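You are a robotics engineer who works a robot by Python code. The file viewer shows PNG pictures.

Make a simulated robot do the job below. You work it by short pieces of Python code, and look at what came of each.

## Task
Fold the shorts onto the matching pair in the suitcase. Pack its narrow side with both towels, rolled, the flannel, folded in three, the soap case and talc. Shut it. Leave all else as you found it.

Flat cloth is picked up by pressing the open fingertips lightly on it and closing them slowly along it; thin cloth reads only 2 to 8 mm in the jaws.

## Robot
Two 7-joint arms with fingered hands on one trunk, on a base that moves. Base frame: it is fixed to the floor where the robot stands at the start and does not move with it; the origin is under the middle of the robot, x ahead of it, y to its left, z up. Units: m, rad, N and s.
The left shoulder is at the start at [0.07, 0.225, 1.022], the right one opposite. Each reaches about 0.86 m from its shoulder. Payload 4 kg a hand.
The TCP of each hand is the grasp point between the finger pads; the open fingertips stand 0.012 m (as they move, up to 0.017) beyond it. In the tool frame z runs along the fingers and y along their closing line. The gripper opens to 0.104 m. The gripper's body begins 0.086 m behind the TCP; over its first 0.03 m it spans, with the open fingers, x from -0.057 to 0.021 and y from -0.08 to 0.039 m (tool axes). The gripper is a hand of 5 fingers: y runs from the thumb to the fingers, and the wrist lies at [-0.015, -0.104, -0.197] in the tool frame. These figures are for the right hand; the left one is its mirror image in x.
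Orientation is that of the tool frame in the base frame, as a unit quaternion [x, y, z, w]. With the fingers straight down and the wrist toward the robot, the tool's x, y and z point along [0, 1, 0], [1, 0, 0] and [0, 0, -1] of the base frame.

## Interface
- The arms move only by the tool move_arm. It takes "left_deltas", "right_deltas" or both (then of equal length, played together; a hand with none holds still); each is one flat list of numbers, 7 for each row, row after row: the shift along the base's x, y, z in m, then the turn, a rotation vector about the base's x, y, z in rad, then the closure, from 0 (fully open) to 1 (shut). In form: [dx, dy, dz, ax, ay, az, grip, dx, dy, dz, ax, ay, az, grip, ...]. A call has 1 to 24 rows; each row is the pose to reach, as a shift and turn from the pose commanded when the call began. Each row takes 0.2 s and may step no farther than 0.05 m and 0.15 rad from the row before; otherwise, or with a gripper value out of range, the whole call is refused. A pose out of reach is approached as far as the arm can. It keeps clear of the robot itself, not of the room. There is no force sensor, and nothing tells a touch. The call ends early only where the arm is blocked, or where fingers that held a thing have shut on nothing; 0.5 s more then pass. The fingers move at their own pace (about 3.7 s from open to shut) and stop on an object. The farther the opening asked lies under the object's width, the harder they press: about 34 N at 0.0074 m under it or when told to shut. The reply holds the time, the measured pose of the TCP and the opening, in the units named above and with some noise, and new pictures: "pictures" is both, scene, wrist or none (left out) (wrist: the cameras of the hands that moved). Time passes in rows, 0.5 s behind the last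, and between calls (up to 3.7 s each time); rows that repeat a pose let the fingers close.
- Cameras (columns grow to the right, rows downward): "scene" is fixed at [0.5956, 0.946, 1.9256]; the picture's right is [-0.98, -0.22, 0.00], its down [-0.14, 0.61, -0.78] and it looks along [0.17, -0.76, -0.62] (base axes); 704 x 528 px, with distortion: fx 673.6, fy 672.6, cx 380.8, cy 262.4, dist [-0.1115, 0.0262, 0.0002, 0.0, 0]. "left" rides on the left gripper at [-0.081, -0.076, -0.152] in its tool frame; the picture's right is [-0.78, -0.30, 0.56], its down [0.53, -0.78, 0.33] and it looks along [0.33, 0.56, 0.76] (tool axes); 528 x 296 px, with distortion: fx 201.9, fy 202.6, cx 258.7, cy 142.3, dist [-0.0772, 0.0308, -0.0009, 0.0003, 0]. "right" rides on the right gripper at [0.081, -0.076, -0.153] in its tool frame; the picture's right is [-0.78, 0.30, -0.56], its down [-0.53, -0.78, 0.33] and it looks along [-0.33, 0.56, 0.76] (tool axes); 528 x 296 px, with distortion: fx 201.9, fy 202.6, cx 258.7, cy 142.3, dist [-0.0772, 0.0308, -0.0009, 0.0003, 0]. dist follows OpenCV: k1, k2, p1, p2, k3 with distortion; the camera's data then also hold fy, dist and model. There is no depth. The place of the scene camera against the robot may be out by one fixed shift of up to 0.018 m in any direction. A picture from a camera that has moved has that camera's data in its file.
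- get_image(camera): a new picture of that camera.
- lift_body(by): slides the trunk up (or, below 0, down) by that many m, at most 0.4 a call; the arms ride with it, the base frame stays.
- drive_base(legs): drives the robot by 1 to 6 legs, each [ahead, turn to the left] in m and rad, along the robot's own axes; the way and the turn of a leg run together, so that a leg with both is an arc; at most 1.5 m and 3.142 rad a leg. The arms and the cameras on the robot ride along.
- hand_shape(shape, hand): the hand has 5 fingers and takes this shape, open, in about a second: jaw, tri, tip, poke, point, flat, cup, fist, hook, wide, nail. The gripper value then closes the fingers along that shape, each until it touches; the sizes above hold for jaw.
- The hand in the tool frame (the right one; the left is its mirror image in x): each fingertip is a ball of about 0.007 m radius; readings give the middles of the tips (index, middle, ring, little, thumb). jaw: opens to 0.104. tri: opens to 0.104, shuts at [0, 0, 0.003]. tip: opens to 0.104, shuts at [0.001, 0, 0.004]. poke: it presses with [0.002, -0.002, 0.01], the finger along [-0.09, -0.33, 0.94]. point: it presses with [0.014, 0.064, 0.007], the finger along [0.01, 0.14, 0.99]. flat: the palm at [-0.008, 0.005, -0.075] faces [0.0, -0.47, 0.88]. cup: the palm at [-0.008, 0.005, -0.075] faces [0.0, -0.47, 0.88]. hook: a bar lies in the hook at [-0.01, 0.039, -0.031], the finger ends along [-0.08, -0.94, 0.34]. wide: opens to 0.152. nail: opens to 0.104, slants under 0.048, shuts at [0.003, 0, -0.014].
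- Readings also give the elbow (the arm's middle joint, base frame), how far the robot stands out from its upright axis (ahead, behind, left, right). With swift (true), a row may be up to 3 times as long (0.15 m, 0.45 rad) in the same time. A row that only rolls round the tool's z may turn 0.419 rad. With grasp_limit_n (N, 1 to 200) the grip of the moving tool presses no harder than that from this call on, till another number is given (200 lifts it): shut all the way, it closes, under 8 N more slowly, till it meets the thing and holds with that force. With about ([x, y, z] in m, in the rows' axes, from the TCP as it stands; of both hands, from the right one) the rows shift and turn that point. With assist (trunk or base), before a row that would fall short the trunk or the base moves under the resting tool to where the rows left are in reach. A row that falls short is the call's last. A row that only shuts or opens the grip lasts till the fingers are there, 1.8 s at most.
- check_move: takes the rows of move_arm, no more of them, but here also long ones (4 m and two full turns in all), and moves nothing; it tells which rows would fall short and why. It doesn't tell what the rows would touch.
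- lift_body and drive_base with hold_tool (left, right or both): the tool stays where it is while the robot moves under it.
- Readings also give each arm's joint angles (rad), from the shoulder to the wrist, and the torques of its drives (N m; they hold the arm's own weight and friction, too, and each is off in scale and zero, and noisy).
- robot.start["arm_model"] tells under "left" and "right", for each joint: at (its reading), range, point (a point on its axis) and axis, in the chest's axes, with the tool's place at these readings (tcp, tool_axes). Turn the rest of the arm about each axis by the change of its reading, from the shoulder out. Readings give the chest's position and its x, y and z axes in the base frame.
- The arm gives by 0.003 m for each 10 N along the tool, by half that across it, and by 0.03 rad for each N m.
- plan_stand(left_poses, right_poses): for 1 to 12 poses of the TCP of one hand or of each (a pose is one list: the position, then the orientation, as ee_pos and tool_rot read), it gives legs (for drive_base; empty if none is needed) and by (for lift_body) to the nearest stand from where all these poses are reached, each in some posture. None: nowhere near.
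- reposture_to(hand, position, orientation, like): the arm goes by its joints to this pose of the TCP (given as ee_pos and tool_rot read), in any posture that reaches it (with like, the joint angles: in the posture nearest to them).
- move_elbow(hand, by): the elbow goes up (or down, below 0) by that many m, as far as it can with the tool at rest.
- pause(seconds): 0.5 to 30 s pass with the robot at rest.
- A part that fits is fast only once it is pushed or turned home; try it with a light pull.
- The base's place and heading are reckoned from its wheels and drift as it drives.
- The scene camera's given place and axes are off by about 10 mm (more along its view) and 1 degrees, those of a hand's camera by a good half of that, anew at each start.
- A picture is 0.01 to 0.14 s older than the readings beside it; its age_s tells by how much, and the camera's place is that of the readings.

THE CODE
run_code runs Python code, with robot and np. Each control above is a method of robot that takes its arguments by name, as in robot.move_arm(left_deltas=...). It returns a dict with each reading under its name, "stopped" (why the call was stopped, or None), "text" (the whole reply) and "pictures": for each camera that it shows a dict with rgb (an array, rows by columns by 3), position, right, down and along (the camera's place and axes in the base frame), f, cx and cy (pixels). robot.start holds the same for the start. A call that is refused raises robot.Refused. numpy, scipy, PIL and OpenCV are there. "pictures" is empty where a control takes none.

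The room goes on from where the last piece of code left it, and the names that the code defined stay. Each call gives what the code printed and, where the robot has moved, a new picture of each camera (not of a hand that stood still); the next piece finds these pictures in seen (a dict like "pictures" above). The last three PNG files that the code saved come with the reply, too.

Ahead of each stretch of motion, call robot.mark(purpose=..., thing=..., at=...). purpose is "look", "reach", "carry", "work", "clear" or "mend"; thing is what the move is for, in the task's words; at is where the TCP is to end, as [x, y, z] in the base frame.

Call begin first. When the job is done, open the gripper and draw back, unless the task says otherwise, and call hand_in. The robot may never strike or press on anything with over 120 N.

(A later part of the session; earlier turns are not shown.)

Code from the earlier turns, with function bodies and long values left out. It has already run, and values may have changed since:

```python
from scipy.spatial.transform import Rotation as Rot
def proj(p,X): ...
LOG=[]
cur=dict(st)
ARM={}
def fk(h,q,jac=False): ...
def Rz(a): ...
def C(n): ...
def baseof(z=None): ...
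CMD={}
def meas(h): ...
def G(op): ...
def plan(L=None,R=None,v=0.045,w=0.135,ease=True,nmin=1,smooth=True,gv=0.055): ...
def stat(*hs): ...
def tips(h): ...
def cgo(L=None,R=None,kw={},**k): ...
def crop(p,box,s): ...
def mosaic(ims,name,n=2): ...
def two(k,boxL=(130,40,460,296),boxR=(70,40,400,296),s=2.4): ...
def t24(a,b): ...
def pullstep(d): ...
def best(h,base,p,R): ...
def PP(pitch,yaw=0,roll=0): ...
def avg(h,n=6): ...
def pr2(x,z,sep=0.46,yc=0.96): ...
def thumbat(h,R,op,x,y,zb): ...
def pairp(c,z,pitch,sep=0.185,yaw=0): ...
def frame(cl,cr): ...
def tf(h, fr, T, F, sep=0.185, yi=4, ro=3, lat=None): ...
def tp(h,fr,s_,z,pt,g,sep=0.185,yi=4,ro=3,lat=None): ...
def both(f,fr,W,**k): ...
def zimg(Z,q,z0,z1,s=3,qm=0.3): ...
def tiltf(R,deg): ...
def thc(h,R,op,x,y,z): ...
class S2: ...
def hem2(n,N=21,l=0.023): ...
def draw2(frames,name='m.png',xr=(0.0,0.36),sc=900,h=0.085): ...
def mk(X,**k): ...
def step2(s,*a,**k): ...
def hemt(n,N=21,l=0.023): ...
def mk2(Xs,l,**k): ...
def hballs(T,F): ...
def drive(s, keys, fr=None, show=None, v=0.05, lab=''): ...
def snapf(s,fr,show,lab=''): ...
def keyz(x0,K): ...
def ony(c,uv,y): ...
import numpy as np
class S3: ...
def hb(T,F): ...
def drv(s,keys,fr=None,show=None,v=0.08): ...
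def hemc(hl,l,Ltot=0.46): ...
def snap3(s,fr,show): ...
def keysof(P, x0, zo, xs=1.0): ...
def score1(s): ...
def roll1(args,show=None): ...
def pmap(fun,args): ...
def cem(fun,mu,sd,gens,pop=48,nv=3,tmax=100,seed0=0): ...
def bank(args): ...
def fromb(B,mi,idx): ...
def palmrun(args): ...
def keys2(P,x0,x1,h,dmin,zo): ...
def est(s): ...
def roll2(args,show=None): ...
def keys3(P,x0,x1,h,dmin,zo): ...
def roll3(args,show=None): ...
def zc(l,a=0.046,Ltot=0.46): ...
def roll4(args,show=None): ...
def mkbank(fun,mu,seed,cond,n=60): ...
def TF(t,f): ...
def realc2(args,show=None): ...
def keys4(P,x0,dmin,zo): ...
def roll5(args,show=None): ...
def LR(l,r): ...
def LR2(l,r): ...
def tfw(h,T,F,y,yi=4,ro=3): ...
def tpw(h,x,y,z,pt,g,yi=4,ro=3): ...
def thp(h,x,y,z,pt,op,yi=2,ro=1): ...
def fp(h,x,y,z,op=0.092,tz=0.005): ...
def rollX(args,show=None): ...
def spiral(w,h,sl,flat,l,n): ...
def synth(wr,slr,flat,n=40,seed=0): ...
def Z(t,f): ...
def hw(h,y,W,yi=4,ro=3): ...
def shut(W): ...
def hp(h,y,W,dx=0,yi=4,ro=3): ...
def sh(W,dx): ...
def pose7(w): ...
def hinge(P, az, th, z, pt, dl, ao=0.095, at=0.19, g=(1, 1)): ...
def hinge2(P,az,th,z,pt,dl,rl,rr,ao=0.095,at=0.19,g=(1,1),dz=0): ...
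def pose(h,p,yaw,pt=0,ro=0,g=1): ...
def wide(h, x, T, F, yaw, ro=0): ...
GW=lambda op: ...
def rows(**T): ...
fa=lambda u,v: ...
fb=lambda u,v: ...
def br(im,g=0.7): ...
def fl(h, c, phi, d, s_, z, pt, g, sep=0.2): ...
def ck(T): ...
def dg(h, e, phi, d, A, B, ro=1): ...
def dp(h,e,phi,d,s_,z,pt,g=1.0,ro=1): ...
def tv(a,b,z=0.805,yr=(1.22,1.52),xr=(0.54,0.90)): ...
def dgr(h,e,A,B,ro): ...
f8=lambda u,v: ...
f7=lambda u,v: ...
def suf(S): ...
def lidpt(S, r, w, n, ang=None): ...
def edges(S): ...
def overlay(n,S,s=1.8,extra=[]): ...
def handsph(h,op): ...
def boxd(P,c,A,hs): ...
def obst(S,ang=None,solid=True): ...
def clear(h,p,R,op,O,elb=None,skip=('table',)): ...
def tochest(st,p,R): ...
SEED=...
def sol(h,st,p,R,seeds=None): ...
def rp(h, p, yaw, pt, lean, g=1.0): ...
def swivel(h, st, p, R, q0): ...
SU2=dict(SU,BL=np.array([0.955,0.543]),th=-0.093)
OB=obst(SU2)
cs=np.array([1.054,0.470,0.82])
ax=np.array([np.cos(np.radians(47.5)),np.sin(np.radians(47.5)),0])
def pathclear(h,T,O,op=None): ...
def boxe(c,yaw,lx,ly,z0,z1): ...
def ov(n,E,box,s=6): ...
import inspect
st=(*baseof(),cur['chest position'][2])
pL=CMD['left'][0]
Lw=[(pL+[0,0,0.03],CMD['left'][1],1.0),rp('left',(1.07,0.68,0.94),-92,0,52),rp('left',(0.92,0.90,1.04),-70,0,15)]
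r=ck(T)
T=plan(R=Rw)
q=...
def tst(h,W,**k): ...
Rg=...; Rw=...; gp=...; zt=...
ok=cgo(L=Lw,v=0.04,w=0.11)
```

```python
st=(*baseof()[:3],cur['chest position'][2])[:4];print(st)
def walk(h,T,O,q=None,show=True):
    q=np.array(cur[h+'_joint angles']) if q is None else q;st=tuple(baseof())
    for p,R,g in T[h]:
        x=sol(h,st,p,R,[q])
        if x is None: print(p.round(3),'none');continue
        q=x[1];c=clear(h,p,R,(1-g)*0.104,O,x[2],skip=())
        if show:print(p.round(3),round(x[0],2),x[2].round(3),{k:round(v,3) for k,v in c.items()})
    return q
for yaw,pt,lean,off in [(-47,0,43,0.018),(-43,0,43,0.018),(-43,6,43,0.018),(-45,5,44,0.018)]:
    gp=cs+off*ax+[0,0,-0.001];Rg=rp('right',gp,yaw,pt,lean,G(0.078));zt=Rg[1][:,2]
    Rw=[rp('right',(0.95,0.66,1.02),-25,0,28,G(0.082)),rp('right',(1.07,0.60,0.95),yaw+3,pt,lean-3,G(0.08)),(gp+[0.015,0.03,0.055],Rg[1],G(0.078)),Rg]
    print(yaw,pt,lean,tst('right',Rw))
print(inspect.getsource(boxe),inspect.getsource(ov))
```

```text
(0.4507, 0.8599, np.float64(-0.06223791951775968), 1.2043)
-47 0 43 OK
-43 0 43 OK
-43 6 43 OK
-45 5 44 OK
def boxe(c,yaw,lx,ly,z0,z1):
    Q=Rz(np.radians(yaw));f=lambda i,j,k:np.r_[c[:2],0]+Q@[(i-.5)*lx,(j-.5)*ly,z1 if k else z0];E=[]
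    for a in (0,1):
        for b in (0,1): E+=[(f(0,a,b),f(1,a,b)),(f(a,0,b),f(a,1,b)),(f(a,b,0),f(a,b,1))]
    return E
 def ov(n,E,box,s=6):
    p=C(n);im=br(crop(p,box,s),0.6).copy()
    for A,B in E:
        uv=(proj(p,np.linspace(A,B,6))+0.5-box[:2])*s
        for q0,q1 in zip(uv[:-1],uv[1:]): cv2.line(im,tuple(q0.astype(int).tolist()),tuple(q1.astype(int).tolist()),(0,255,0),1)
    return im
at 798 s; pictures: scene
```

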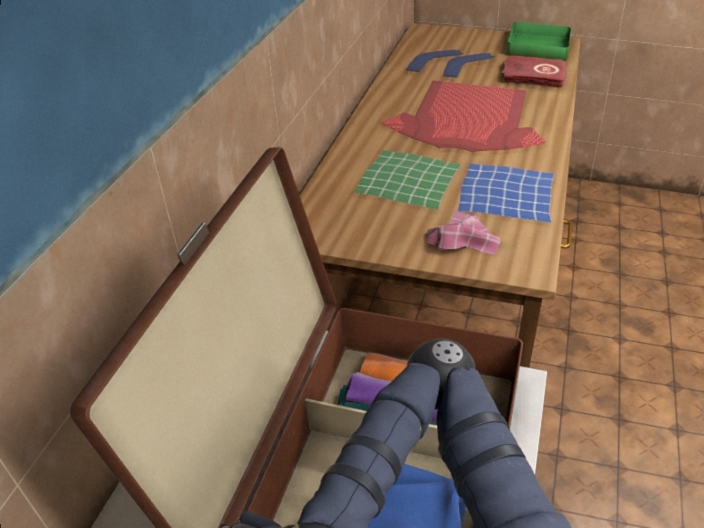

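```python
yaw,pt,lean=-45,4,44
gp=cs+0.018*ax+[0,0,0.0];Rg=rp('right',gp,yaw,pt,lean,G(0.078));zt=Rg[1][:,2];print(zt)
Rw=[rp('right',(0.95,0.66,1.02),-25,0,28,G(0.082)),rp('right',(1.07,0.61,0.95),yaw+3,pt,lean-3,G(0.08)),(gp+[0.03,0.045,0.06],Rg[1],G(0.078))]
T=plan(R=Rw+[Rg]);walk('right',T,OB);print(ck(T)['text'][:500])
```

```text
[-0.4557 -0.5267 -0.7176]
[0.868 0.587 1.048] 0.12 [0.69  0.356 1.219] {'case': 0.12, 'lid': 0.072, 'wall': 0.331, 'table': 0.234}
[0.893 0.623 1.041] 0.04 [0.745 0.403 1.22 ] {'case': 0.126, 'lid': 0.066, 'wall': 0.308, 'table': 0.227}
[0.924 0.652 1.03 ] 0.03 [0.783 0.453 1.237] {'case': 0.131, 'lid': 0.068, 'wall': 0.279, 'table': 0.216}
[0.962 0.659 1.015] 0.04 [0.804 0.491 1.239] {'case': 0.129, 'lid': 0.064, 'wall': 0.242, 'table': 0.201}
[1.001 0.65  0.998] 0.06 [0.816 0.518 1.229] {'case': 0.127, 'lid': 0.058, 'wall': 0.201, 'table': 0.184}
[1.038 0.634 0.978] 0.1 [0.826 0.546 1.215] {'case': 0.129, 'lid': 0.062, 'wall': 0.164, 'table': 0.165}
[1.068 0.613 0.953] 0.15 [0.833 0.581 1.193] {'case': 0.121, 'lid': 0.077, 'wall': 0.132, 'table': 0.14}
[1.084 0.583 0.926] 0.23 [0.833 0.592 1.172] {'case': 0.11, 'lid': 0.089, 'wall': 0.111, 'table': 0.112}
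[1.094 0.549 0.899] 0.32 [0.831 0.599 1.15 ] {'case': 0.103, 'lid': 0.081, 'wall': 0.096, 'table': 0.086}
[1.095 0.518 0.868] 0.41 [0.827 0.603 1.127] {'case': 0.098, 'lid': 0.068, 'wall': 0.091, 'table': 0.055}
[1.078 0.493 0.836] 0.44 [0.82  0.577 1.116] {'case': 0.083, 'lid': 0.043, 'wall': 0.105, 'table': 0.022}
[1.066 0.483 0.82 ] 0.45 [0.816 0.562 1.111] {'case': 0.072, 'lid': 0.033, 'wall': 0.116, 'table': 0.007}
every row is in reach
right fingertips at the last pose, as now bent (base frame): [[1.103, 0.449, 0.816], [1.094, 0.441, 0.828], [1.088, 0.434, 0.842], [1.085, 0.435, 0.863], [1.03, 0.516, 0.815]]
at 798 s; pictures: scene
```

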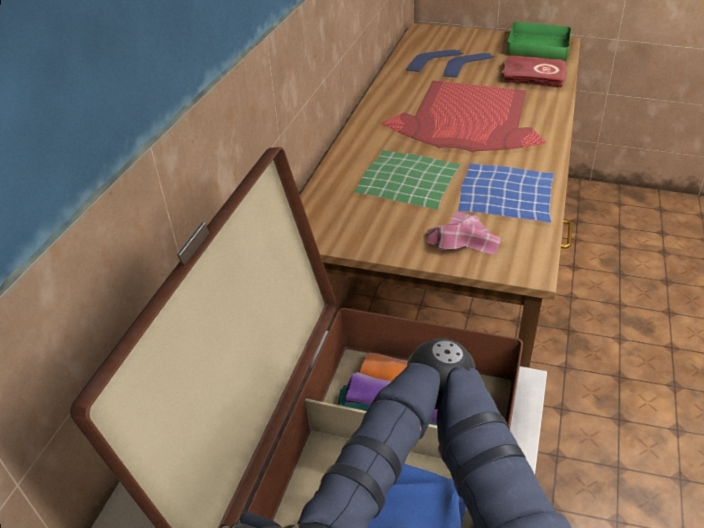

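```python
q=np.array(cur['right_joint angles']);st=tuple(baseof())
P=fk('right',q)[2];Pw=np.array([Rz(st[2])@p+[st[0],st[1],st[3]] for p in P]);print(Pw.round(3))
sh=Pw[1]
for p,R,g in T['right']:
    x=sol('right',st,p,R,[q]);q=x[1];el=x[2];w=p+R@[-0.015,-0.104,-0.197];u=(w-sh)/np.linalg.norm(w-sh);c0=sh+u*((el-sh)@u);rad=np.linalg.norm(el-c0)
    up=np.array([0,0,1.])-u*u[2];up/=np.linalg.norm(up);rt=np.cross(u,up)
    out=[]
    for a in (30,60,90,120):
        e=c0+rad*(np.cos(np.radians(a))*up+np.sin(np.radians(a))*rt);out.append(round(clear('right',p,R,0.08,OB,e)['lid'],3))
    print(p.round(3),w.round(3),round(np.degrees(np.arctan2((el-c0)@rt,(el-c0)@up))),round(rad,3),out)
```

```text
[[0.511 0.701 1.204]
 [0.506 0.631 1.204]
 [0.546 0.54  1.208]
 [0.655 0.336 1.218]
 [0.702 0.425 1.227]
 [0.76  0.627 1.242]
 [0.791 0.61  1.2  ]]
[0.868 0.587 1.048] [0.774 0.655 1.239] 91 0.29 [0.073, 0.073, 0.073, 0.073]
[0.893 0.623 1.041] [0.808 0.707 1.23 ] 90 0.279 [0.067, 0.067, 0.067, 0.067]
[0.924 0.652 1.03 ] [0.852 0.754 1.215] 84 0.262 [0.069, 0.069, 0.069, 0.069]
[0.962 0.659 1.015] [0.906 0.781 1.194] 80 0.239 [0.065, 0.065, 0.065, 0.065]
[1.001 0.65  0.998] [0.96  0.787 1.169] 78 0.212 [0.058, 0.058, 0.058, 0.058]
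[1.038 0.634 0.978] [1.011 0.784 1.141] 76 0.179 [0.062, 0.062, 0.062, 0.062]
[1.068 0.613 0.953] [1.059 0.776 1.106] 73 0.137 [0.077, 0.077, 0.077, 0.077]
[1.084 0.583 0.926] [1.083 0.75  1.075] 71 0.11 [0.089, 0.089, 0.089, 0.089]
[1.094 0.549 0.899] [1.098 0.718 1.046] 70 0.084 [0.081, 0.081, 0.078, 0.081]
[1.095 0.518 0.868] [1.103 0.688 1.013] 69 0.063 [0.08, 0.07, 0.066, 0.069]
[1.078 0.493 0.836] [1.086 0.663 0.98 ] 68 0.077 [0.058, 0.045, 0.041, 0.045]
[1.066 0.483 0.82 ] [1.074 0.653 0.965] 67 0.087 [0.048, 0.035, 0.03, 0.035]
at 798 s; pictures: none, as the robot has not moved
```

```python
robot.mark(purpose='reach',thing='soap case',at=gp.round(3).tolist())
ok=cgo(R=Rw,v=0.04,w=0.12);print(ok);stat('right')
a,b=two(191,(0,0,528,296),(0,0,528,296),1.6)
E=boxe(cs,47.5,0.09,0.057,0.803,0.837)
def boxat(n,P,m=60):
    uv=proj(C(n),np.array([P]))[0];return (int(uv[0]-m),int(uv[1]-m*0.8),int(uv[0]+m),int(uv[1]+m*0.8))
mosaic([ov('R191',E,boxat('R191',cs),7),ov('L191',E,boxat('L191',cs,30),14)],'m2.png')
```

```text
True
right pos [1.0972 0.527  0.8795] err [ 1.  -1.3 -0.5] rot [ 0.002 -0.001 -0.002] open 0.0813 q [1.41, 0.045, -2.142, 0.513, 1.068, -1.576, 1.115] tq [18.78, -1.73, 1.59, -2.95, -1.18, -0.62, 0.01] elb [0.83, 0.613, 1.142]
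t 801.5 chest [0.4508, 0.8599, 1.2058]
at 802 s; pictures: scene, right, m.png, m2.png
```

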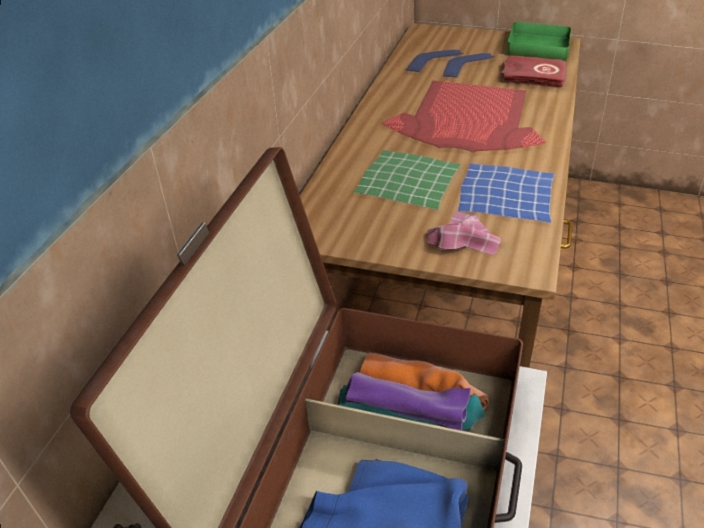

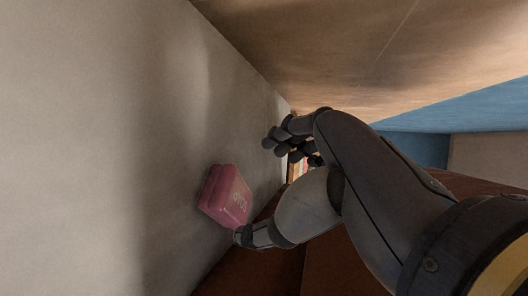

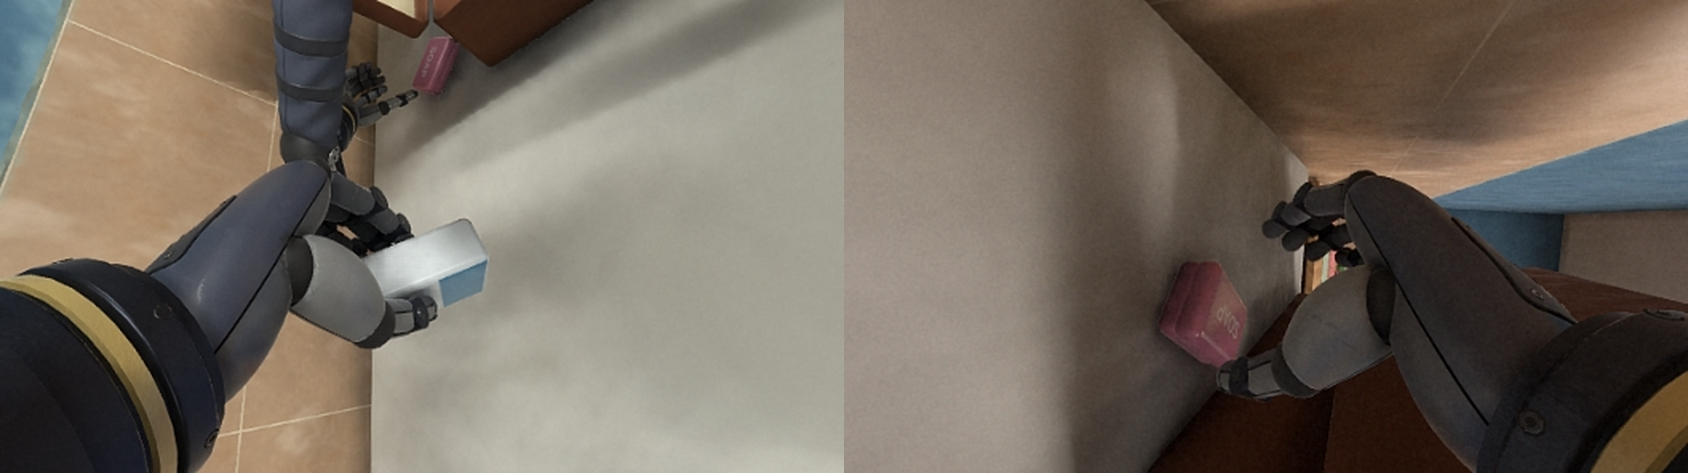

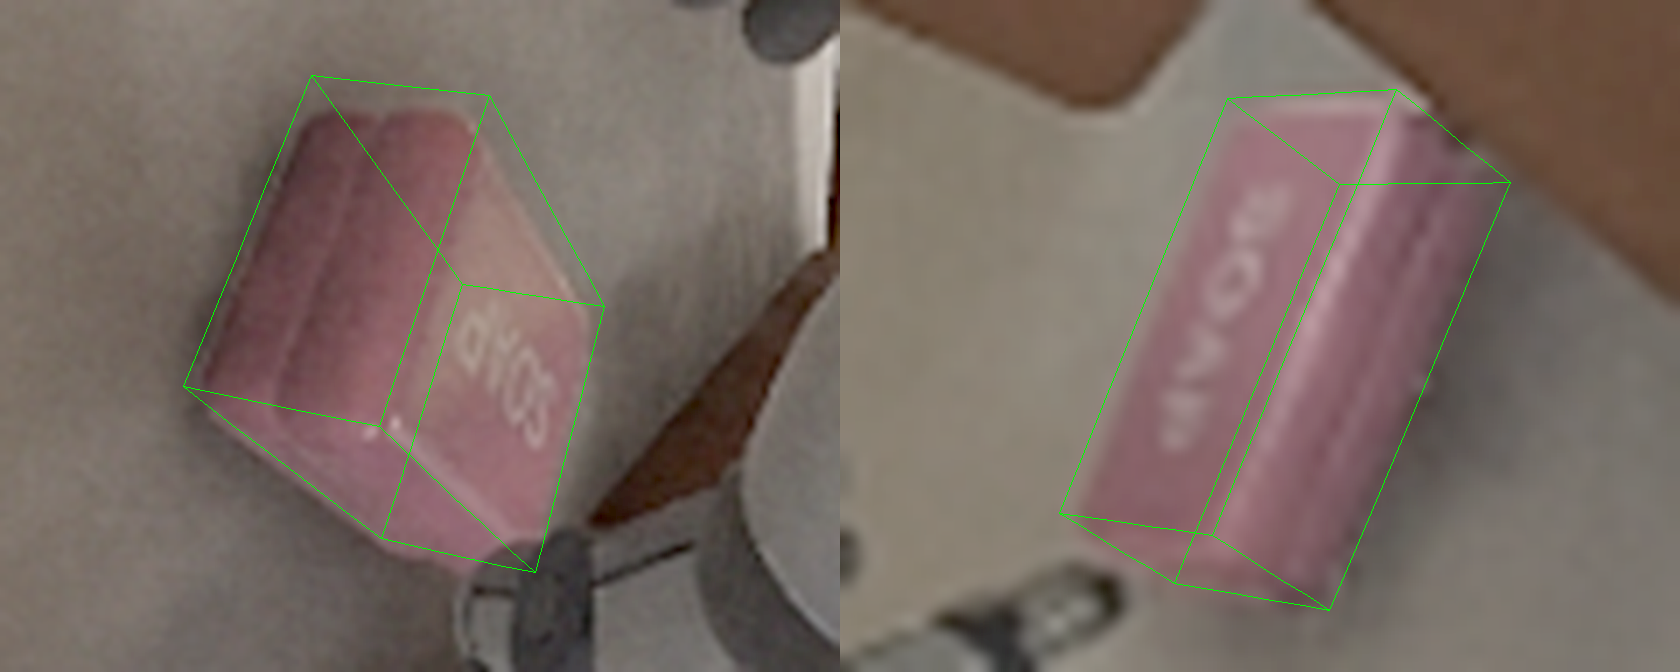

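```python
cy=np.array([np.cos(np.radians(-43)),np.sin(np.radians(-43)),0])
cs2=cs-0.002*cy
gp=cs2+0.018*ax+[0,0,0.001];Rg=rp('right',gp,-44,3,44,G(0.078))
ok=cgo(R=[(gp+[0.013,0.016,0.024],Rg[1],G(0.078)),Rg],v=0.025);print(ok);stat('right')
if ok:
    rows(R=[(Rg[0],Rg[1],1.0)],kw=dict(grasp_limit_n=15));stat('right');print(tips('right') if 0 else '')
a,b=two(192,(150,0,400,150),(100,60,400,296),3)
```

```text
True
right pos [1.0652 0.4832 0.8198] err [ 0.5 -1.4 -1.2] rot [ 0.    -0.     0.002] open 0.0813 q [1.332, 0.209, -2.072, 0.707, 0.932, -1.534, 1.22] tq [18.11, 0.1, 2.2, -2.09, -1.08, -0.91, 0.07] elb [0.817, 0.56, 1.119]
t 802.9 chest [0.4507, 0.8597, 1.2059]
right pos [1.0653 0.4833 0.8201] err [ 0.6 -1.3 -0.9] rot [-0.001  0.002  0.002] open 0.0554 q [1.332, 0.209, -2.072, 0.705, 0.932, -1.536, 1.218] tq [18.02, -0.48, 2.23, -2.03, -1.01, -0.87, 0.02] elb [0.817, 0.56, 1.119]
t 805.0 chest [0.4508, 0.8598, 1.2059]
at 805 s; pictures: scene, right, m.png
```

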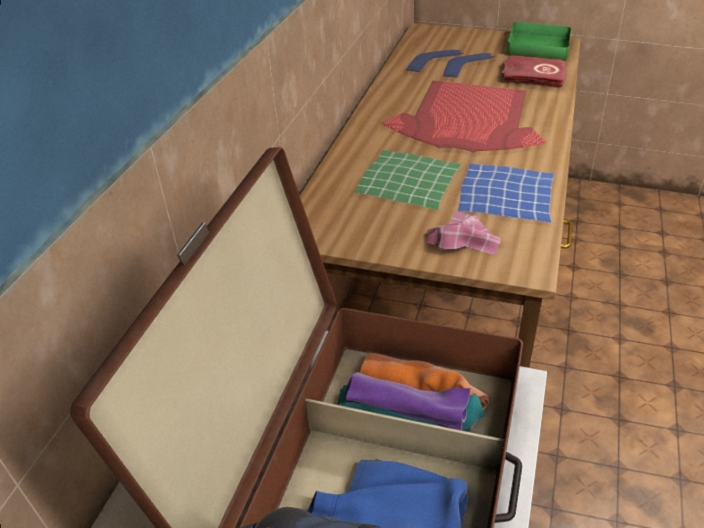

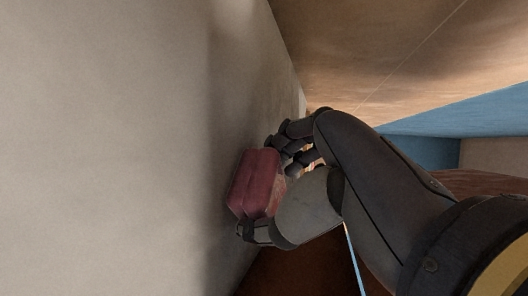

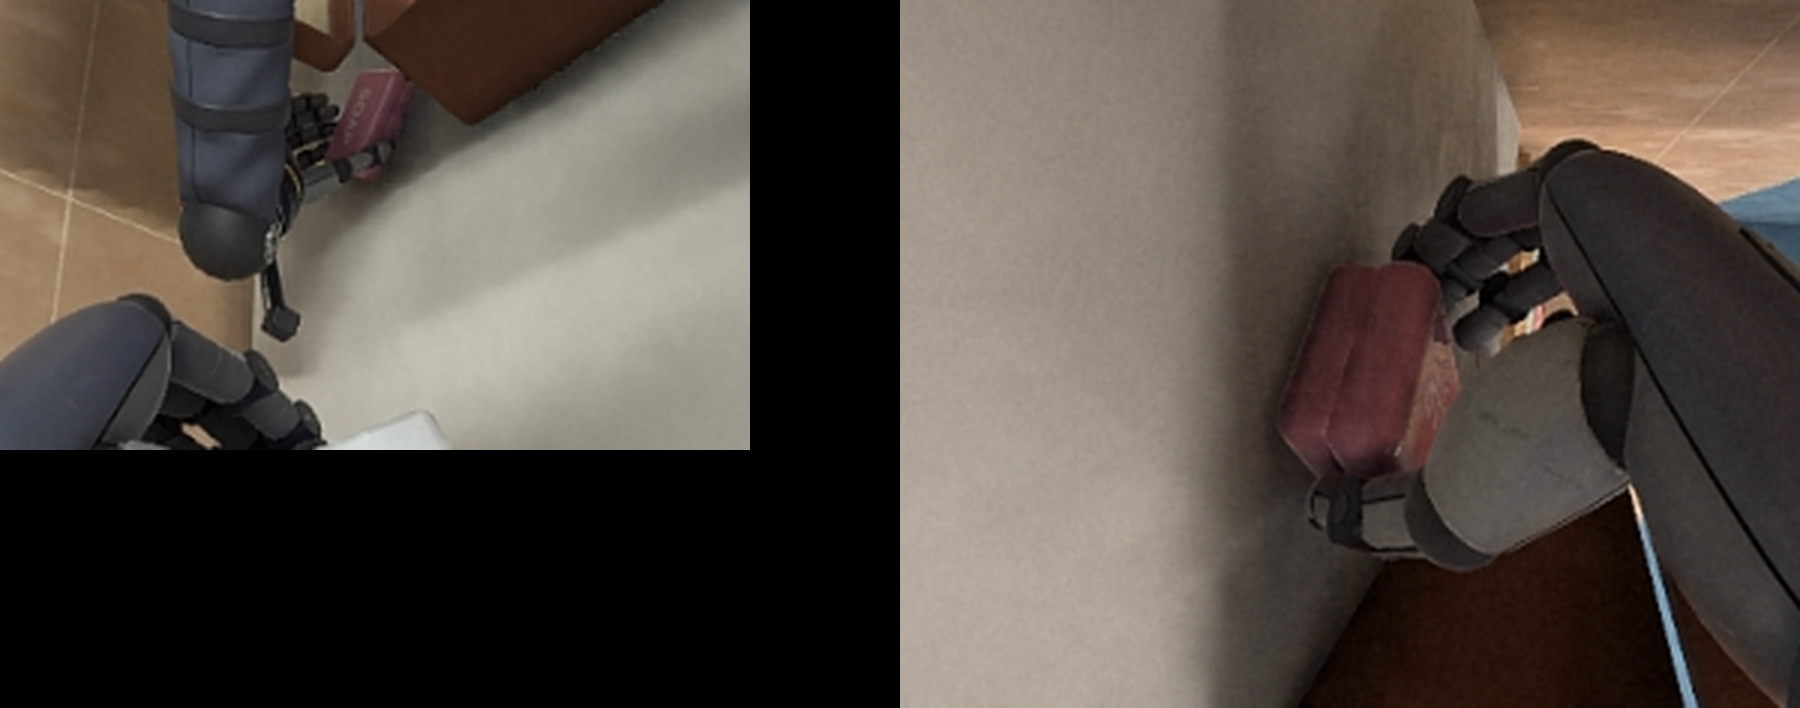

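```python
p,R=meas('right')
def corners(c,Q,l): return np.array([c+Q@(np.array([i,j,k])*l/2) for i in(-1,1) for j in(-1,1) for k in(-1,1)])
SOAPl=np.array([0.09,0.057,0.034]);SOAP=(R.T@(cs2-p),R.T@Rz(np.radians(46)))
_,Rl,_=rp('left',(1.122,0.617,0.846),-97,0,62)
TALCl=np.array([0.053,0.028,0.097]);Qt=Rz(np.radians(-7));ct=np.array([1.122,0.617,0.846])+Qt@[0.011,0,0]+[0,0,0.0025]
TALC=(Rl.T@(ct-np.array([1.122,0.617,0.846])),Rl.T@Qt)
def held(h,p,R):
    o,l=(SOAP,SOAPl) if h=='right' else (TALC,TALCl)
    return corners(p+R@o[0],R@o[1],l)
def walk(h,T,O,q=None,st=None,op=None,hold=True,show=True):
    q=np.array(cur[h+'_joint angles']) if q is None else q;st=tuple(baseof()) if st is None else st
    for p,R,g in (T[h] if isinstance(T,dict) else T):
        x=sol(h,st,p,R,[q])
        if x is None: print(p.round(3),'none');continue
        q=x[1];c=clear(h,p,R,(1-g)*0.104 if op is None else op,O,x[2],skip=())
        s={k:round(float(boxd(held(h,p,R),*b).min()),3) for k,b in O.items()} if hold else ''
        if show:print(p.round(3),round(x[0],2),round(q[3],2),x[2].round(2),{k:round(v,3) for k,v in c.items()},list(s.values()) if hold else '')
    return q
R0=CMD['right'][1]
Rw=[(gp+[0.008,0.01,0.022],R0,1.0),(gp+[0.022,0.08,0.08],R0,1.0),rp('right',(1.04,0.66,0.98),-42,2,30),rp('right',(0.92,0.62,1.03),-45,0,8)]
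T=plan(R=Rw,v=0.04,w=0.11);walk('right',T,OB,op=0.057);print(ck(T)['text'][:300])
```

```text
[1.071 0.491 0.837] 0.44 0.72 [0.82 0.56 1.13] {'case': 0.084, 'lid': 0.037, 'wall': 0.112, 'table': 0.024} [0.058, 0.068, 0.151, 0.019]
[1.079 0.515 0.864] 0.39 0.71 [0.83 0.58 1.14] {'case': 0.09, 'lid': 0.055, 'wall': 0.105, 'table': 0.051} [0.064, 0.05, 0.145, 0.047]
[1.085 0.544 0.886] 0.34 0.69 [0.83 0.59 1.15] {'case': 0.099, 'lid': 0.078, 'wall': 0.102, 'table': 0.073} [0.067, 0.042, 0.142, 0.068]
[1.086 0.574 0.908] 0.29 0.73 [0.83 0.6  1.16] {'case': 0.11, 'lid': 0.088, 'wall': 0.105, 'table': 0.095} [0.067, 0.037, 0.143, 0.089]
[1.08  0.604 0.929] 0.24 0.87 [0.83 0.59 1.18] {'case': 0.121, 'lid': 0.084, 'wall': 0.118, 'table': 0.116} [0.071, 0.045, 0.152, 0.106]
[1.068 0.632 0.949] 0.19 1.01 [0.83 0.59 1.2 ] {'case': 0.133, 'lid': 0.081, 'wall': 0.135, 'table': 0.136} [0.083, 0.056, 0.166, 0.122]
[1.05  0.656 0.971] 0.14 1.19 [0.83 0.57 1.22] {'case': 0.137, 'lid': 0.081, 'wall': 0.159, 'table': 0.157} [0.095, 0.058, 0.186, 0.14]
[1.027 0.66  0.99 ] 0.11 1.4 [0.82 0.54 1.23] {'case': 0.131, 'lid': 0.069, 'wall': 0.186, 'table': 0.177} [0.088, 0.054, 0.208, 0.154]
[1.    0.656 1.005] 0.09 1.6 [0.81 0.5  1.24] {'case': 0.122, 'lid': 0.055, 'wall': 0.214, 'table': 0.192} [0.079, 0.05, 0.235, 0.163]
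[0.967 0.646 1.018] 0.08 1.82 [0.79 0.47 1.24] {'case': 0.115, 'lid': 0.042, 'wall': 0.247, 'table': 0.205} [0.073, 0.054, 0.266, 0.171]
[0.935 0.63  1.027] 0.09 2.0 [0.77 0.43 1.25] {'case': 0.11, 'lid': 0.047, 'wall': 0.279, 'table': 0.214} [0.067, 0.062, 0.296, 0.176]
[0.92 0.62 1.03] 0.09 2.09 [0.75 0.41 1.25] {'case': 0.108, 'lid': 0.05, 'wall': 0.294, 'table': 0.217} [0.064, 0.069, 0.31, 0.178]
every row is in reach
right fingertips at the last pose, as now bent (base frame): [[0.946, 0.602, 1.025], [0.935, 0.589, 1.027], [0.922, 0.578, 1.033], [0.911, 0.573, 1.047], [0.892, 0.647, 1.027]]
at 805 s; pictures: scene
```

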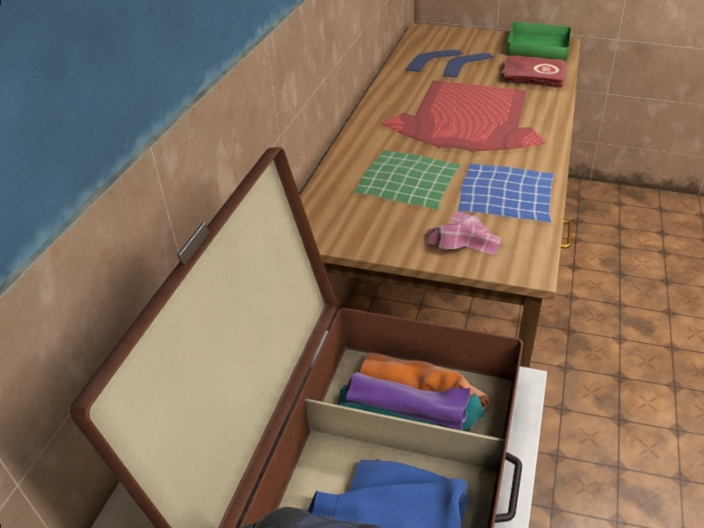

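```python
Rw[-2]=rp('right',(1.04,0.665,0.98),-42,2,30);Rw[-1]=rp('right',(0.90,0.63,1.03),-42,0,8)
robot.mark(purpose='carry',thing='soap case',at=[0.90,0.63,1.03])
ok=cgo(R=Rw,v=0.04,w=0.11);print(ok);stat()
a,b=two(193,(0,0,528,296),(0,0,528,296),1.6);print(cur['stands out'])
```

```text
True
left pos [0.9214 0.8997 1.0399] err [ 1.4 -0.3 -0.1] rot [-0.001  0.001 -0.003] open 0.025 q [1.395, 0.782, -1.267, 2.18, 1.206, -1.197, 0.161] tq [15.75, -1.16, 7.99, 1.42, -0.24, 0.67, 0.23] elb [0.792, 1.283, 1.168]
right pos [0.9012 0.6295 1.0295] err [ 1.2 -0.5 -0.5] rot [-0.002 -0.003  0.003] open 0.0526 q [1.939, 0.696, -1.906, 2.171, 1.246, -1.77, 2.035] tq [12.61, -2.87, 4.64, -1.28, -0.73, -1.06, -0.06] elb [0.744, 0.419, 1.294]
t 807.9 chest [0.451, 0.8598, 1.2051]
[0.52, 0.27, 0.52, 0.49]
at 808 s; pictures: scene, right, m.png
```

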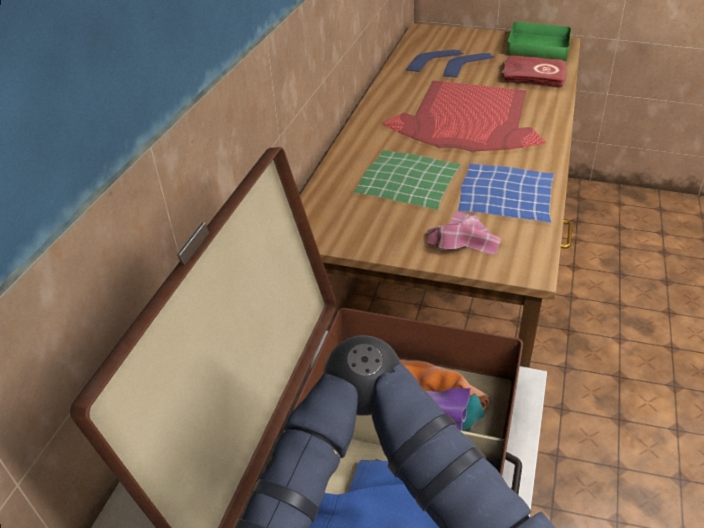

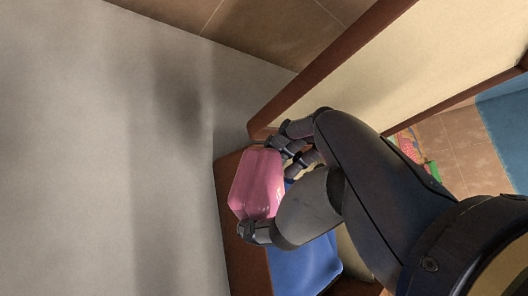

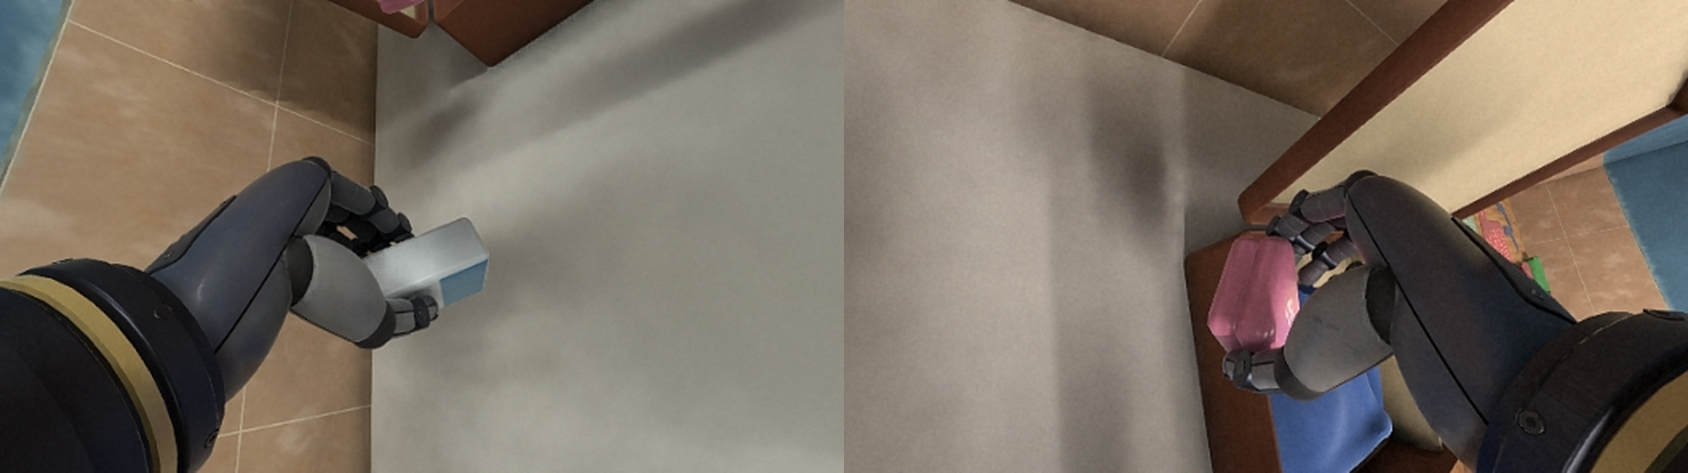

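```python
def heldE(h,n):
    s=C(n)['state'];
    p,R=meas(h);c=held(h,p,R);return [(c[i],c[j]) for i in range(8) for j in range(i+1,8) if bin(i^j).count('1')==1]
bx=(200,100,350,270)
mosaic([br(crop(C('R192'),bx,5),0.6),ov('R193',heldE('right','R193'),bx,5)],'m2.png')
print([k for k in cur if 'tip' in k])
for k in cur:
    if 'right' in k and 'tip' in k: print(k,cur[k])
for L in LOG[-2:]:
    for k in L:
        if 'right' in k and 'tip' in k: print(k,L[k])
```

```text
['left_fingertips', 'right_fingertips']
right_fingertips [[0.0058, 0.0301, 0.0035], [-0.0117, 0.0313, 0.0035], [-0.0275, 0.0291, 0.0001], [-0.0422, 0.0261, -0.0118], [-0.0009, -0.04, 0.003]]
right_fingertips [[0.0058, 0.0301, 0.0035], [-0.0117, 0.0313, 0.0035], [-0.0276, 0.0306, 0.0003], [-0.0421, 0.0272, -0.0121], [0.0006, -0.0397, 0.0031]]
right_fingertips [[0.0058, 0.0301, 0.0035], [-0.0117, 0.0313, 0.0035], [-0.0275, 0.0291, 0.0001], [-0.0422, 0.0261, -0.0118], [-0.0009, -0.04, 0.003]]
at 808 s; pictures: m2.png
```

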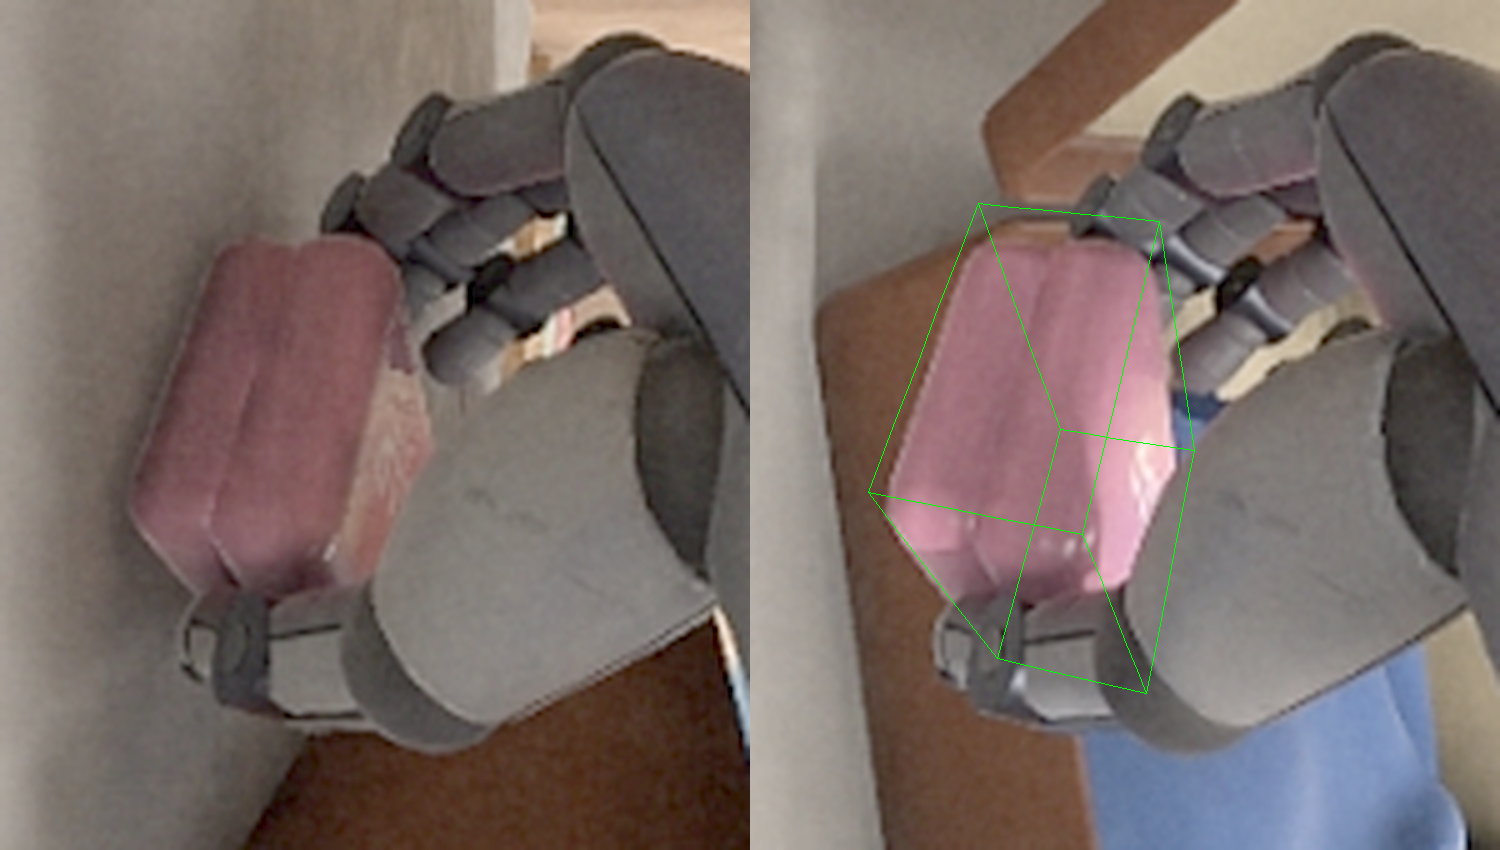

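```python
SOAP=(np.array([SOAP[0][0],-0.0045,SOAP[0][2]]),SOAP[1])
def loc(S,u,v,z):
    o,e1,e2=suf(S);return o+u*e1+v*e2+[0,0,z]
def lidpose(S,ang,r,dep=0.015,side='right',sw=0,ro=0,tl=0,g=1.0):
    # sw: swing of the hand about the lid normal (wrist toward the lid's free edge >0); ro: roll lag about the hinge axis; tl: tilt of the wrist to the outside of the lid
    o,e1,e2=suf(S);a=np.radians(ang);d=-np.cos(a)*e1+np.array([0,0,np.sin(a)]);nn=np.sin(a)*e1+np.array([0,0,np.cos(a)])
    s=1 if side=='right' else -1
    p=lidpt(S,r,S['W']-dep if side=='right' else dep,S['t']/2,ang)
    z=s*e2;y=nn;R=np.c_[np.cross(y,z),y,z]
    R=R@Rot.from_euler('x',tl,degrees=True).as_matrix()
    R=Rot.from_rotvec(nn*np.radians(-s*sw)*-1).as_matrix()@R if sw else R
    R=Rot.from_rotvec(e2*np.radians(ro)).as_matrix()@R
    return (p,R,g)
S=SU2;thd=np.degrees(S['th'])
for a in (105,50,4):
    p,R,_=lidpose(S,a,0.33,tl=15,sw=20);print(a,p.round(3),R.T.round(2),(p+R@[-0.015,-0.104,-0.197]).round(3))
Ps=rp('right',loc(S,-0.036,-0.541,0.875),-90+thd,0,-48);Pt=rp('left',loc(S,-0.314,-0.555,0.856),-92+thd,10,-28);print(Ps[0],Pt[0])
print(SEED)
```

```text
105 [ 1.001 -0.064  1.24 ] [[ 0.21 -0.36  0.91]
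 [ 0.97  0.15 -0.16]
 [-0.08  0.92  0.39]] [ 0.912 -0.255  1.167]
50 [ 0.699 -0.036  1.184] [[-0.63 -0.28  0.72]
 [ 0.7   0.18  0.69]
 [-0.32  0.94  0.09]] [ 0.699 -0.236  1.084]
4 [ 0.572 -0.024  0.955] [[-0.97 -0.25  0.07]
 [ 0.    0.24  0.97]
 [-0.26  0.94 -0.24]] [ 0.638 -0.23   0.9  ]
[0.8689 0.0077 0.875 ] [0.5908 0.0196 0.856 ]
{'left': [[1.3, 0.6, -1.6, 1.8, 1.7, -0.9, -0.4], [1.0, 0.4, -0.8, 1.0, 0.8, -0.3, 0], [1.2, 0.3, -1.6, 0.8, 1.6, -0.6, 0.6], [0.9, 0.5, -1.2, 1.3, 2.3, -0.6, -1.2], [0.8, 0.3, -0.3, 1.2, 0, 0.2, 0.2]], 'right': [[1.3, 0.6, -1.6, 1.8, 1.7, -0.9, -0.4], [1.0, 0.4, -0.8, 1.0, 0.8, -0.3, 0], [1.2, 0.3, -1.6, 0.8, 1.6, -0.6, 0.6], [0.9, 0.5, -1.2, 1.3, 2.3, -0.6, -1.2], [0.8, 0.3, -0.3, 1.2, 0, 0.2, 0.2]]}
at 808 s; pictures: none, as the robot has not moved
```

```python
import itertools,time
def pathmargin(h,st,poses,q=None):
    ms=[];els=[];qs=[]
    for p,R,_ in poses:
        x=sol(h,st,p,R,None if q is None else [q])
        if x is None and q is not None: x=sol(h,st,p,R)
        if x is None: return None
        q=x[1];ms.append(x[0]);els.append(x[2]);qs.append(q)
    return min(ms),np.array(els),np.array(qs)
t0=time.time();res=[]
for x,y,th in [(0.25,0.22,-0.1),(0.30,0.22,-0.1),(0.30,0.15,-0.1),(0.30,0.30,-0.3),(0.25,0.12,-0.1),(0.30,0.22,-0.3)]:
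    st=(x,y,th,1.205)
    a=pathmargin('right',st,[Ps]);b=pathmargin('left',st,[Pt])
    print((x,y,th),'soap',a and round(a[0],2),a and a[1].round(2),'talc',b and round(b[0],2),b and b[1].round(2))
    for side in('right','left'):
        for r,sw,tl in [(0.32,0,0),(0.32,-25,0),(0.32,0,15),(0.32,-25,15)]:
            m=pathmargin(side,st,[lidpose(S,a_,r,side=side,sw=sw,tl=tl) for a_ in(105,80,55,30,4)])
            if m: print('    ',side,r,sw,tl,round(m[0],2),m[2][:,3].round(2),m[1][-1].round(2))
print(time.time()-t0)
```

```text
(0.25, 0.22, -0.1) soap 0.32 [[0.45 0.01 0.91]] talc 0.54 [[0.63 0.43 1.05]]
     right 0.32 0 0 0.18 [0.55 1.49 1.89 1.9  1.5 ] [ 0.29 -0.09  0.88]
(0.3, 0.22, -0.1) soap 0.37 [[ 0.46 -0.    0.89]] talc 0.57 [[0.68 0.44 1.05]]
     right 0.32 0 0 0.12 [0.99 1.69 2.04 2.02 1.62] [ 0.3  -0.07  0.88]
     right 0.32 -25 0 0.21 [0.76 1.74 2.25 2.3  1.83] [ 0.23 -0.03  0.9 ]
     right 0.32 0 15 0.04 [0.36 1.42 1.88 2.   1.74] [ 0.27 -0.2   0.94]
(0.3, 0.15, -0.1) soap 0.21 [[ 0.47 -0.02  0.9 ]] talc 0.77 [[0.67 0.44 1.05]]
     right 0.32 0 0 0.23 [1.17 1.82 2.18 2.15 1.74] [ 0.28 -0.11  0.88]
     right 0.32 -25 0 0.07 [0.96 1.86 2.39 2.44 1.94] [ 0.4  -0.39  1.09]
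     right 0.32 0 15 0.37 [0.74 1.57 2.02 2.15 1.88] [ 0.27 -0.18  0.9 ]
     right 0.32 -25 15 0.05 [0.13 1.61 2.24 2.46 2.1 ] [ 0.32 -0.4   1.11]
(0.3, 0.3, -0.3) soap 0.38 [[0.44 0.04 0.91]] talc 0.57 [[0.72 0.44 1.05]]
     left 0.32 0 0 0.03 [0.99 1.64 1.94 1.9  1.5 ] [0.38 0.64 0.91]
     left 0.32 -25 0 0.06 [0.78 1.68 2.13 2.14 1.68] [0.55 0.8  1.16]
     left 0.32 0 15 0.03 [0.34 1.36 1.78 1.87 1.61] [0.38 0.65 0.92]
(0.25, 0.12, -0.1) soap 0.24 [[ 0.5  -0.08  0.94]] talc 0.83 [[0.62 0.43 1.06]]
     right 0.32 0 0 0.34 [0.88 1.66 2.05 2.06 1.65] [ 0.27 -0.15  0.88]
     right 0.32 -25 0 0.15 [0.55 1.7  2.27 2.37 1.88] [ 0.2  -0.29  0.94]
(0.3, 0.22, -0.3) soap 0.22 [[0.45 0.01 0.91]] talc 0.77 [[0.74 0.43 1.09]]
     right 0.32 0 0 0.16 [0.61 1.51 1.91 1.92 1.51] [ 0.3  -0.08  0.88]
     left 0.32 -25 0 0.06 [0.27 1.47 1.9  1.9  1.45] [0.37 0.71 1.08]
2.528095006942749
at 808 s; pictures: none, as the robot has not moved
```

```python
OO=obst(S,solid=False)
def swl(h,st,P,O,op,k=4):
    x=sol(h,st,P[0],P[1])
    if x is None: print('none');return
    L=sorted(swivel(h,st,P[0],P[1],x[1])+[(x[1],x[2])],key=lambda t:t[1][2]);rg=ARM[h]['rg']
    for q,e in L[::k]+[L[-1]]:
        c=clear(h,P[0],P[1],op,O,e);print('   ',e.round(2),q.round(2),round(np.minimum(q-rg[:,0],rg[:,1]-q).min(),2),{k_:round(v,3) for k_,v in c.items() if v<0.06})
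for st in [(0.27,0.14,-0.1,1.205),(0.27,0.2,-0.1,1.205)]:
    print(st);swl('right',st,Ps,OO,0.057);print(' talc');swl('left',st,Pt,OO,0.028,8)
```

```text
(0.27, 0.14, -0.1, 1.205)
    [ 0.46 -0.02  0.92] [ 0.38 -0.24 -0.55  1.45  2.17  1.59 -0.87] 0.16 {'back': 0.014, 'front': -0.025, 'rw': -0.012, 'lid': 0.046}
    [ 0.47 -0.04  0.92] [ 0.43 -0.16 -0.65  1.45  2.28  1.67 -0.81] 0.24 {'back': 0.014, 'front': -0.035, 'rw': -0.033, 'lid': 0.046}
    [ 0.5  -0.08  0.93] [ 0.56 -0.03 -0.85  1.45  2.51  1.8  -0.67] 0.21 {'back': 0.014, 'front': -0.012, 'rw': -0.017, 'lid': 0.046}
    [ 0.53 -0.12  0.96] [ 0.69  0.07 -1.06  1.45  2.74  1.89 -0.51] 0.12 {'back': 0.014, 'front': 0.032, 'rw': 0.004, 'lid': 0.046}
    [ 0.54 -0.12  0.96] [ 0.73  0.09 -1.11  1.45  2.8   1.9  -0.47] 0.06 {'back': 0.014, 'front': 0.043, 'rw': 0.005, 'lid': 0.046}
 talc
    [0.46 0.29 0.9 ] [ 0.28 -0.15 -0.43  1.66  0.98 -1.86 -0.66] 0.15 {'front': -0.037, 'rw': 0.0, 'div': 0.009}
    [0.52 0.36 0.91] [ 0.44  0.1  -0.71  1.66  1.27 -1.58 -0.52] 0.43 {'front': -0.039, 'rw': 0.0, 'div': 0.035}
    [0.59 0.42 0.98] [ 0.75  0.33 -1.16  1.66  1.61 -1.17 -0.47] 0.73 {'front': 0.021, 'rw': 0.0, 'div': 0.057}
    [0.65 0.43 1.07] [ 1.12  0.39 -1.63  1.66  1.99 -0.81 -0.57] 0.79 {'front': 0.051, 'rw': 0.0}
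    [0.68 0.41 1.15] [ 1.41  0.32 -2.02  1.66  2.48 -0.57 -0.86] 0.38 {'front': 0.051, 'rw': 0.0}
    [0.69 0.39 1.18] [ 1.52  0.26 -2.16  1.66  2.76 -0.51 -1.07] 0.1 {'front': 0.051, 'rw': 0.0}
(0.27, 0.2, -0.1, 1.205)
    [0.45 0.01 0.9 ] [ 0.34 -0.15 -0.46  1.56 -0.92 -1.53  2.18] 0.25 {'back': 0.014, 'front': -0.034, 'rw': 0.005, 'lid': 0.046}
    [ 0.46 -0.01  0.91] [ 0.39 -0.06 -0.56  1.56 -0.82 -1.61  2.25] 0.34 {'back': 0.014, 'front': -0.029, 'rw': -0.01, 'lid': 0.046}
    [ 0.47 -0.04  0.91] [ 0.44  0.02 -0.66  1.56 -0.72 -1.68  2.32] 0.33 {'back': 0.014, 'front': -0.038, 'rw': -0.034, 'lid': 0.046}
    [ 0.5  -0.08  0.94] [ 0.57  0.15 -0.87  1.56 -0.5  -1.79  2.49] 0.22 {'back': 0.014, 'front': -0.011, 'rw': -0.015, 'lid': 0.046}
    [ 0.53 -0.12  0.97] [ 0.72  0.25 -1.08  1.56 -0.28 -1.86  2.66] 0.15 {'back': 0.014, 'front': 0.034, 'rw': 0.005, 'lid': 0.046}
    [ 0.56 -0.14  1.  ] [ 0.88  0.31 -1.3   1.56 -0.06 -1.89  2.84] 0.11 {'back': 0.014, 'rw': 0.005, 'lid': 0.046}
    [ 0.57 -0.14  1.02] [ 0.96  0.32 -1.41  1.56  0.05 -1.89  2.93] 0.07 {'back': 0.014, 'rw': 0.005, 'lid': 0.046}
 talc
    [0.48 0.32 0.91] [ 0.36 -0.22 -0.53  1.52  0.96 -1.73 -0.63] 0.18 {'front': -0.028, 'rw': 0.0, 'div': 0.026}
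    [0.53 0.38 0.92] [ 0.5  -0.03 -0.78  1.52  1.22 -1.51 -0.51] 0.37 {'front': -0.03, 'rw': 0.0, 'div': 0.04}
    [0.61 0.43 0.98] [ 0.81  0.17 -1.23  1.52  1.6  -1.12 -0.45] 0.57 {'front': 0.034, 'rw': 0.0, 'div': 0.058}
    [0.66 0.44 1.07] [ 1.16  0.21 -1.67  1.52  2.02 -0.77 -0.55] 0.61 {'front': 0.051, 'rw': 0.0}
    [0.69 0.41 1.15] [ 1.42  0.13 -2.02  1.52  2.56 -0.55 -0.86] 0.3 {'front': 0.051, 'rw': 0.0}
    [0.69 0.4  1.17] [ 1.49  0.09 -2.13  1.52  2.78 -0.51 -1.01] 0.08 {'front': 0.051, 'rw': 0.0}
at 808 s; pictures: none, as the robot has not moved
```

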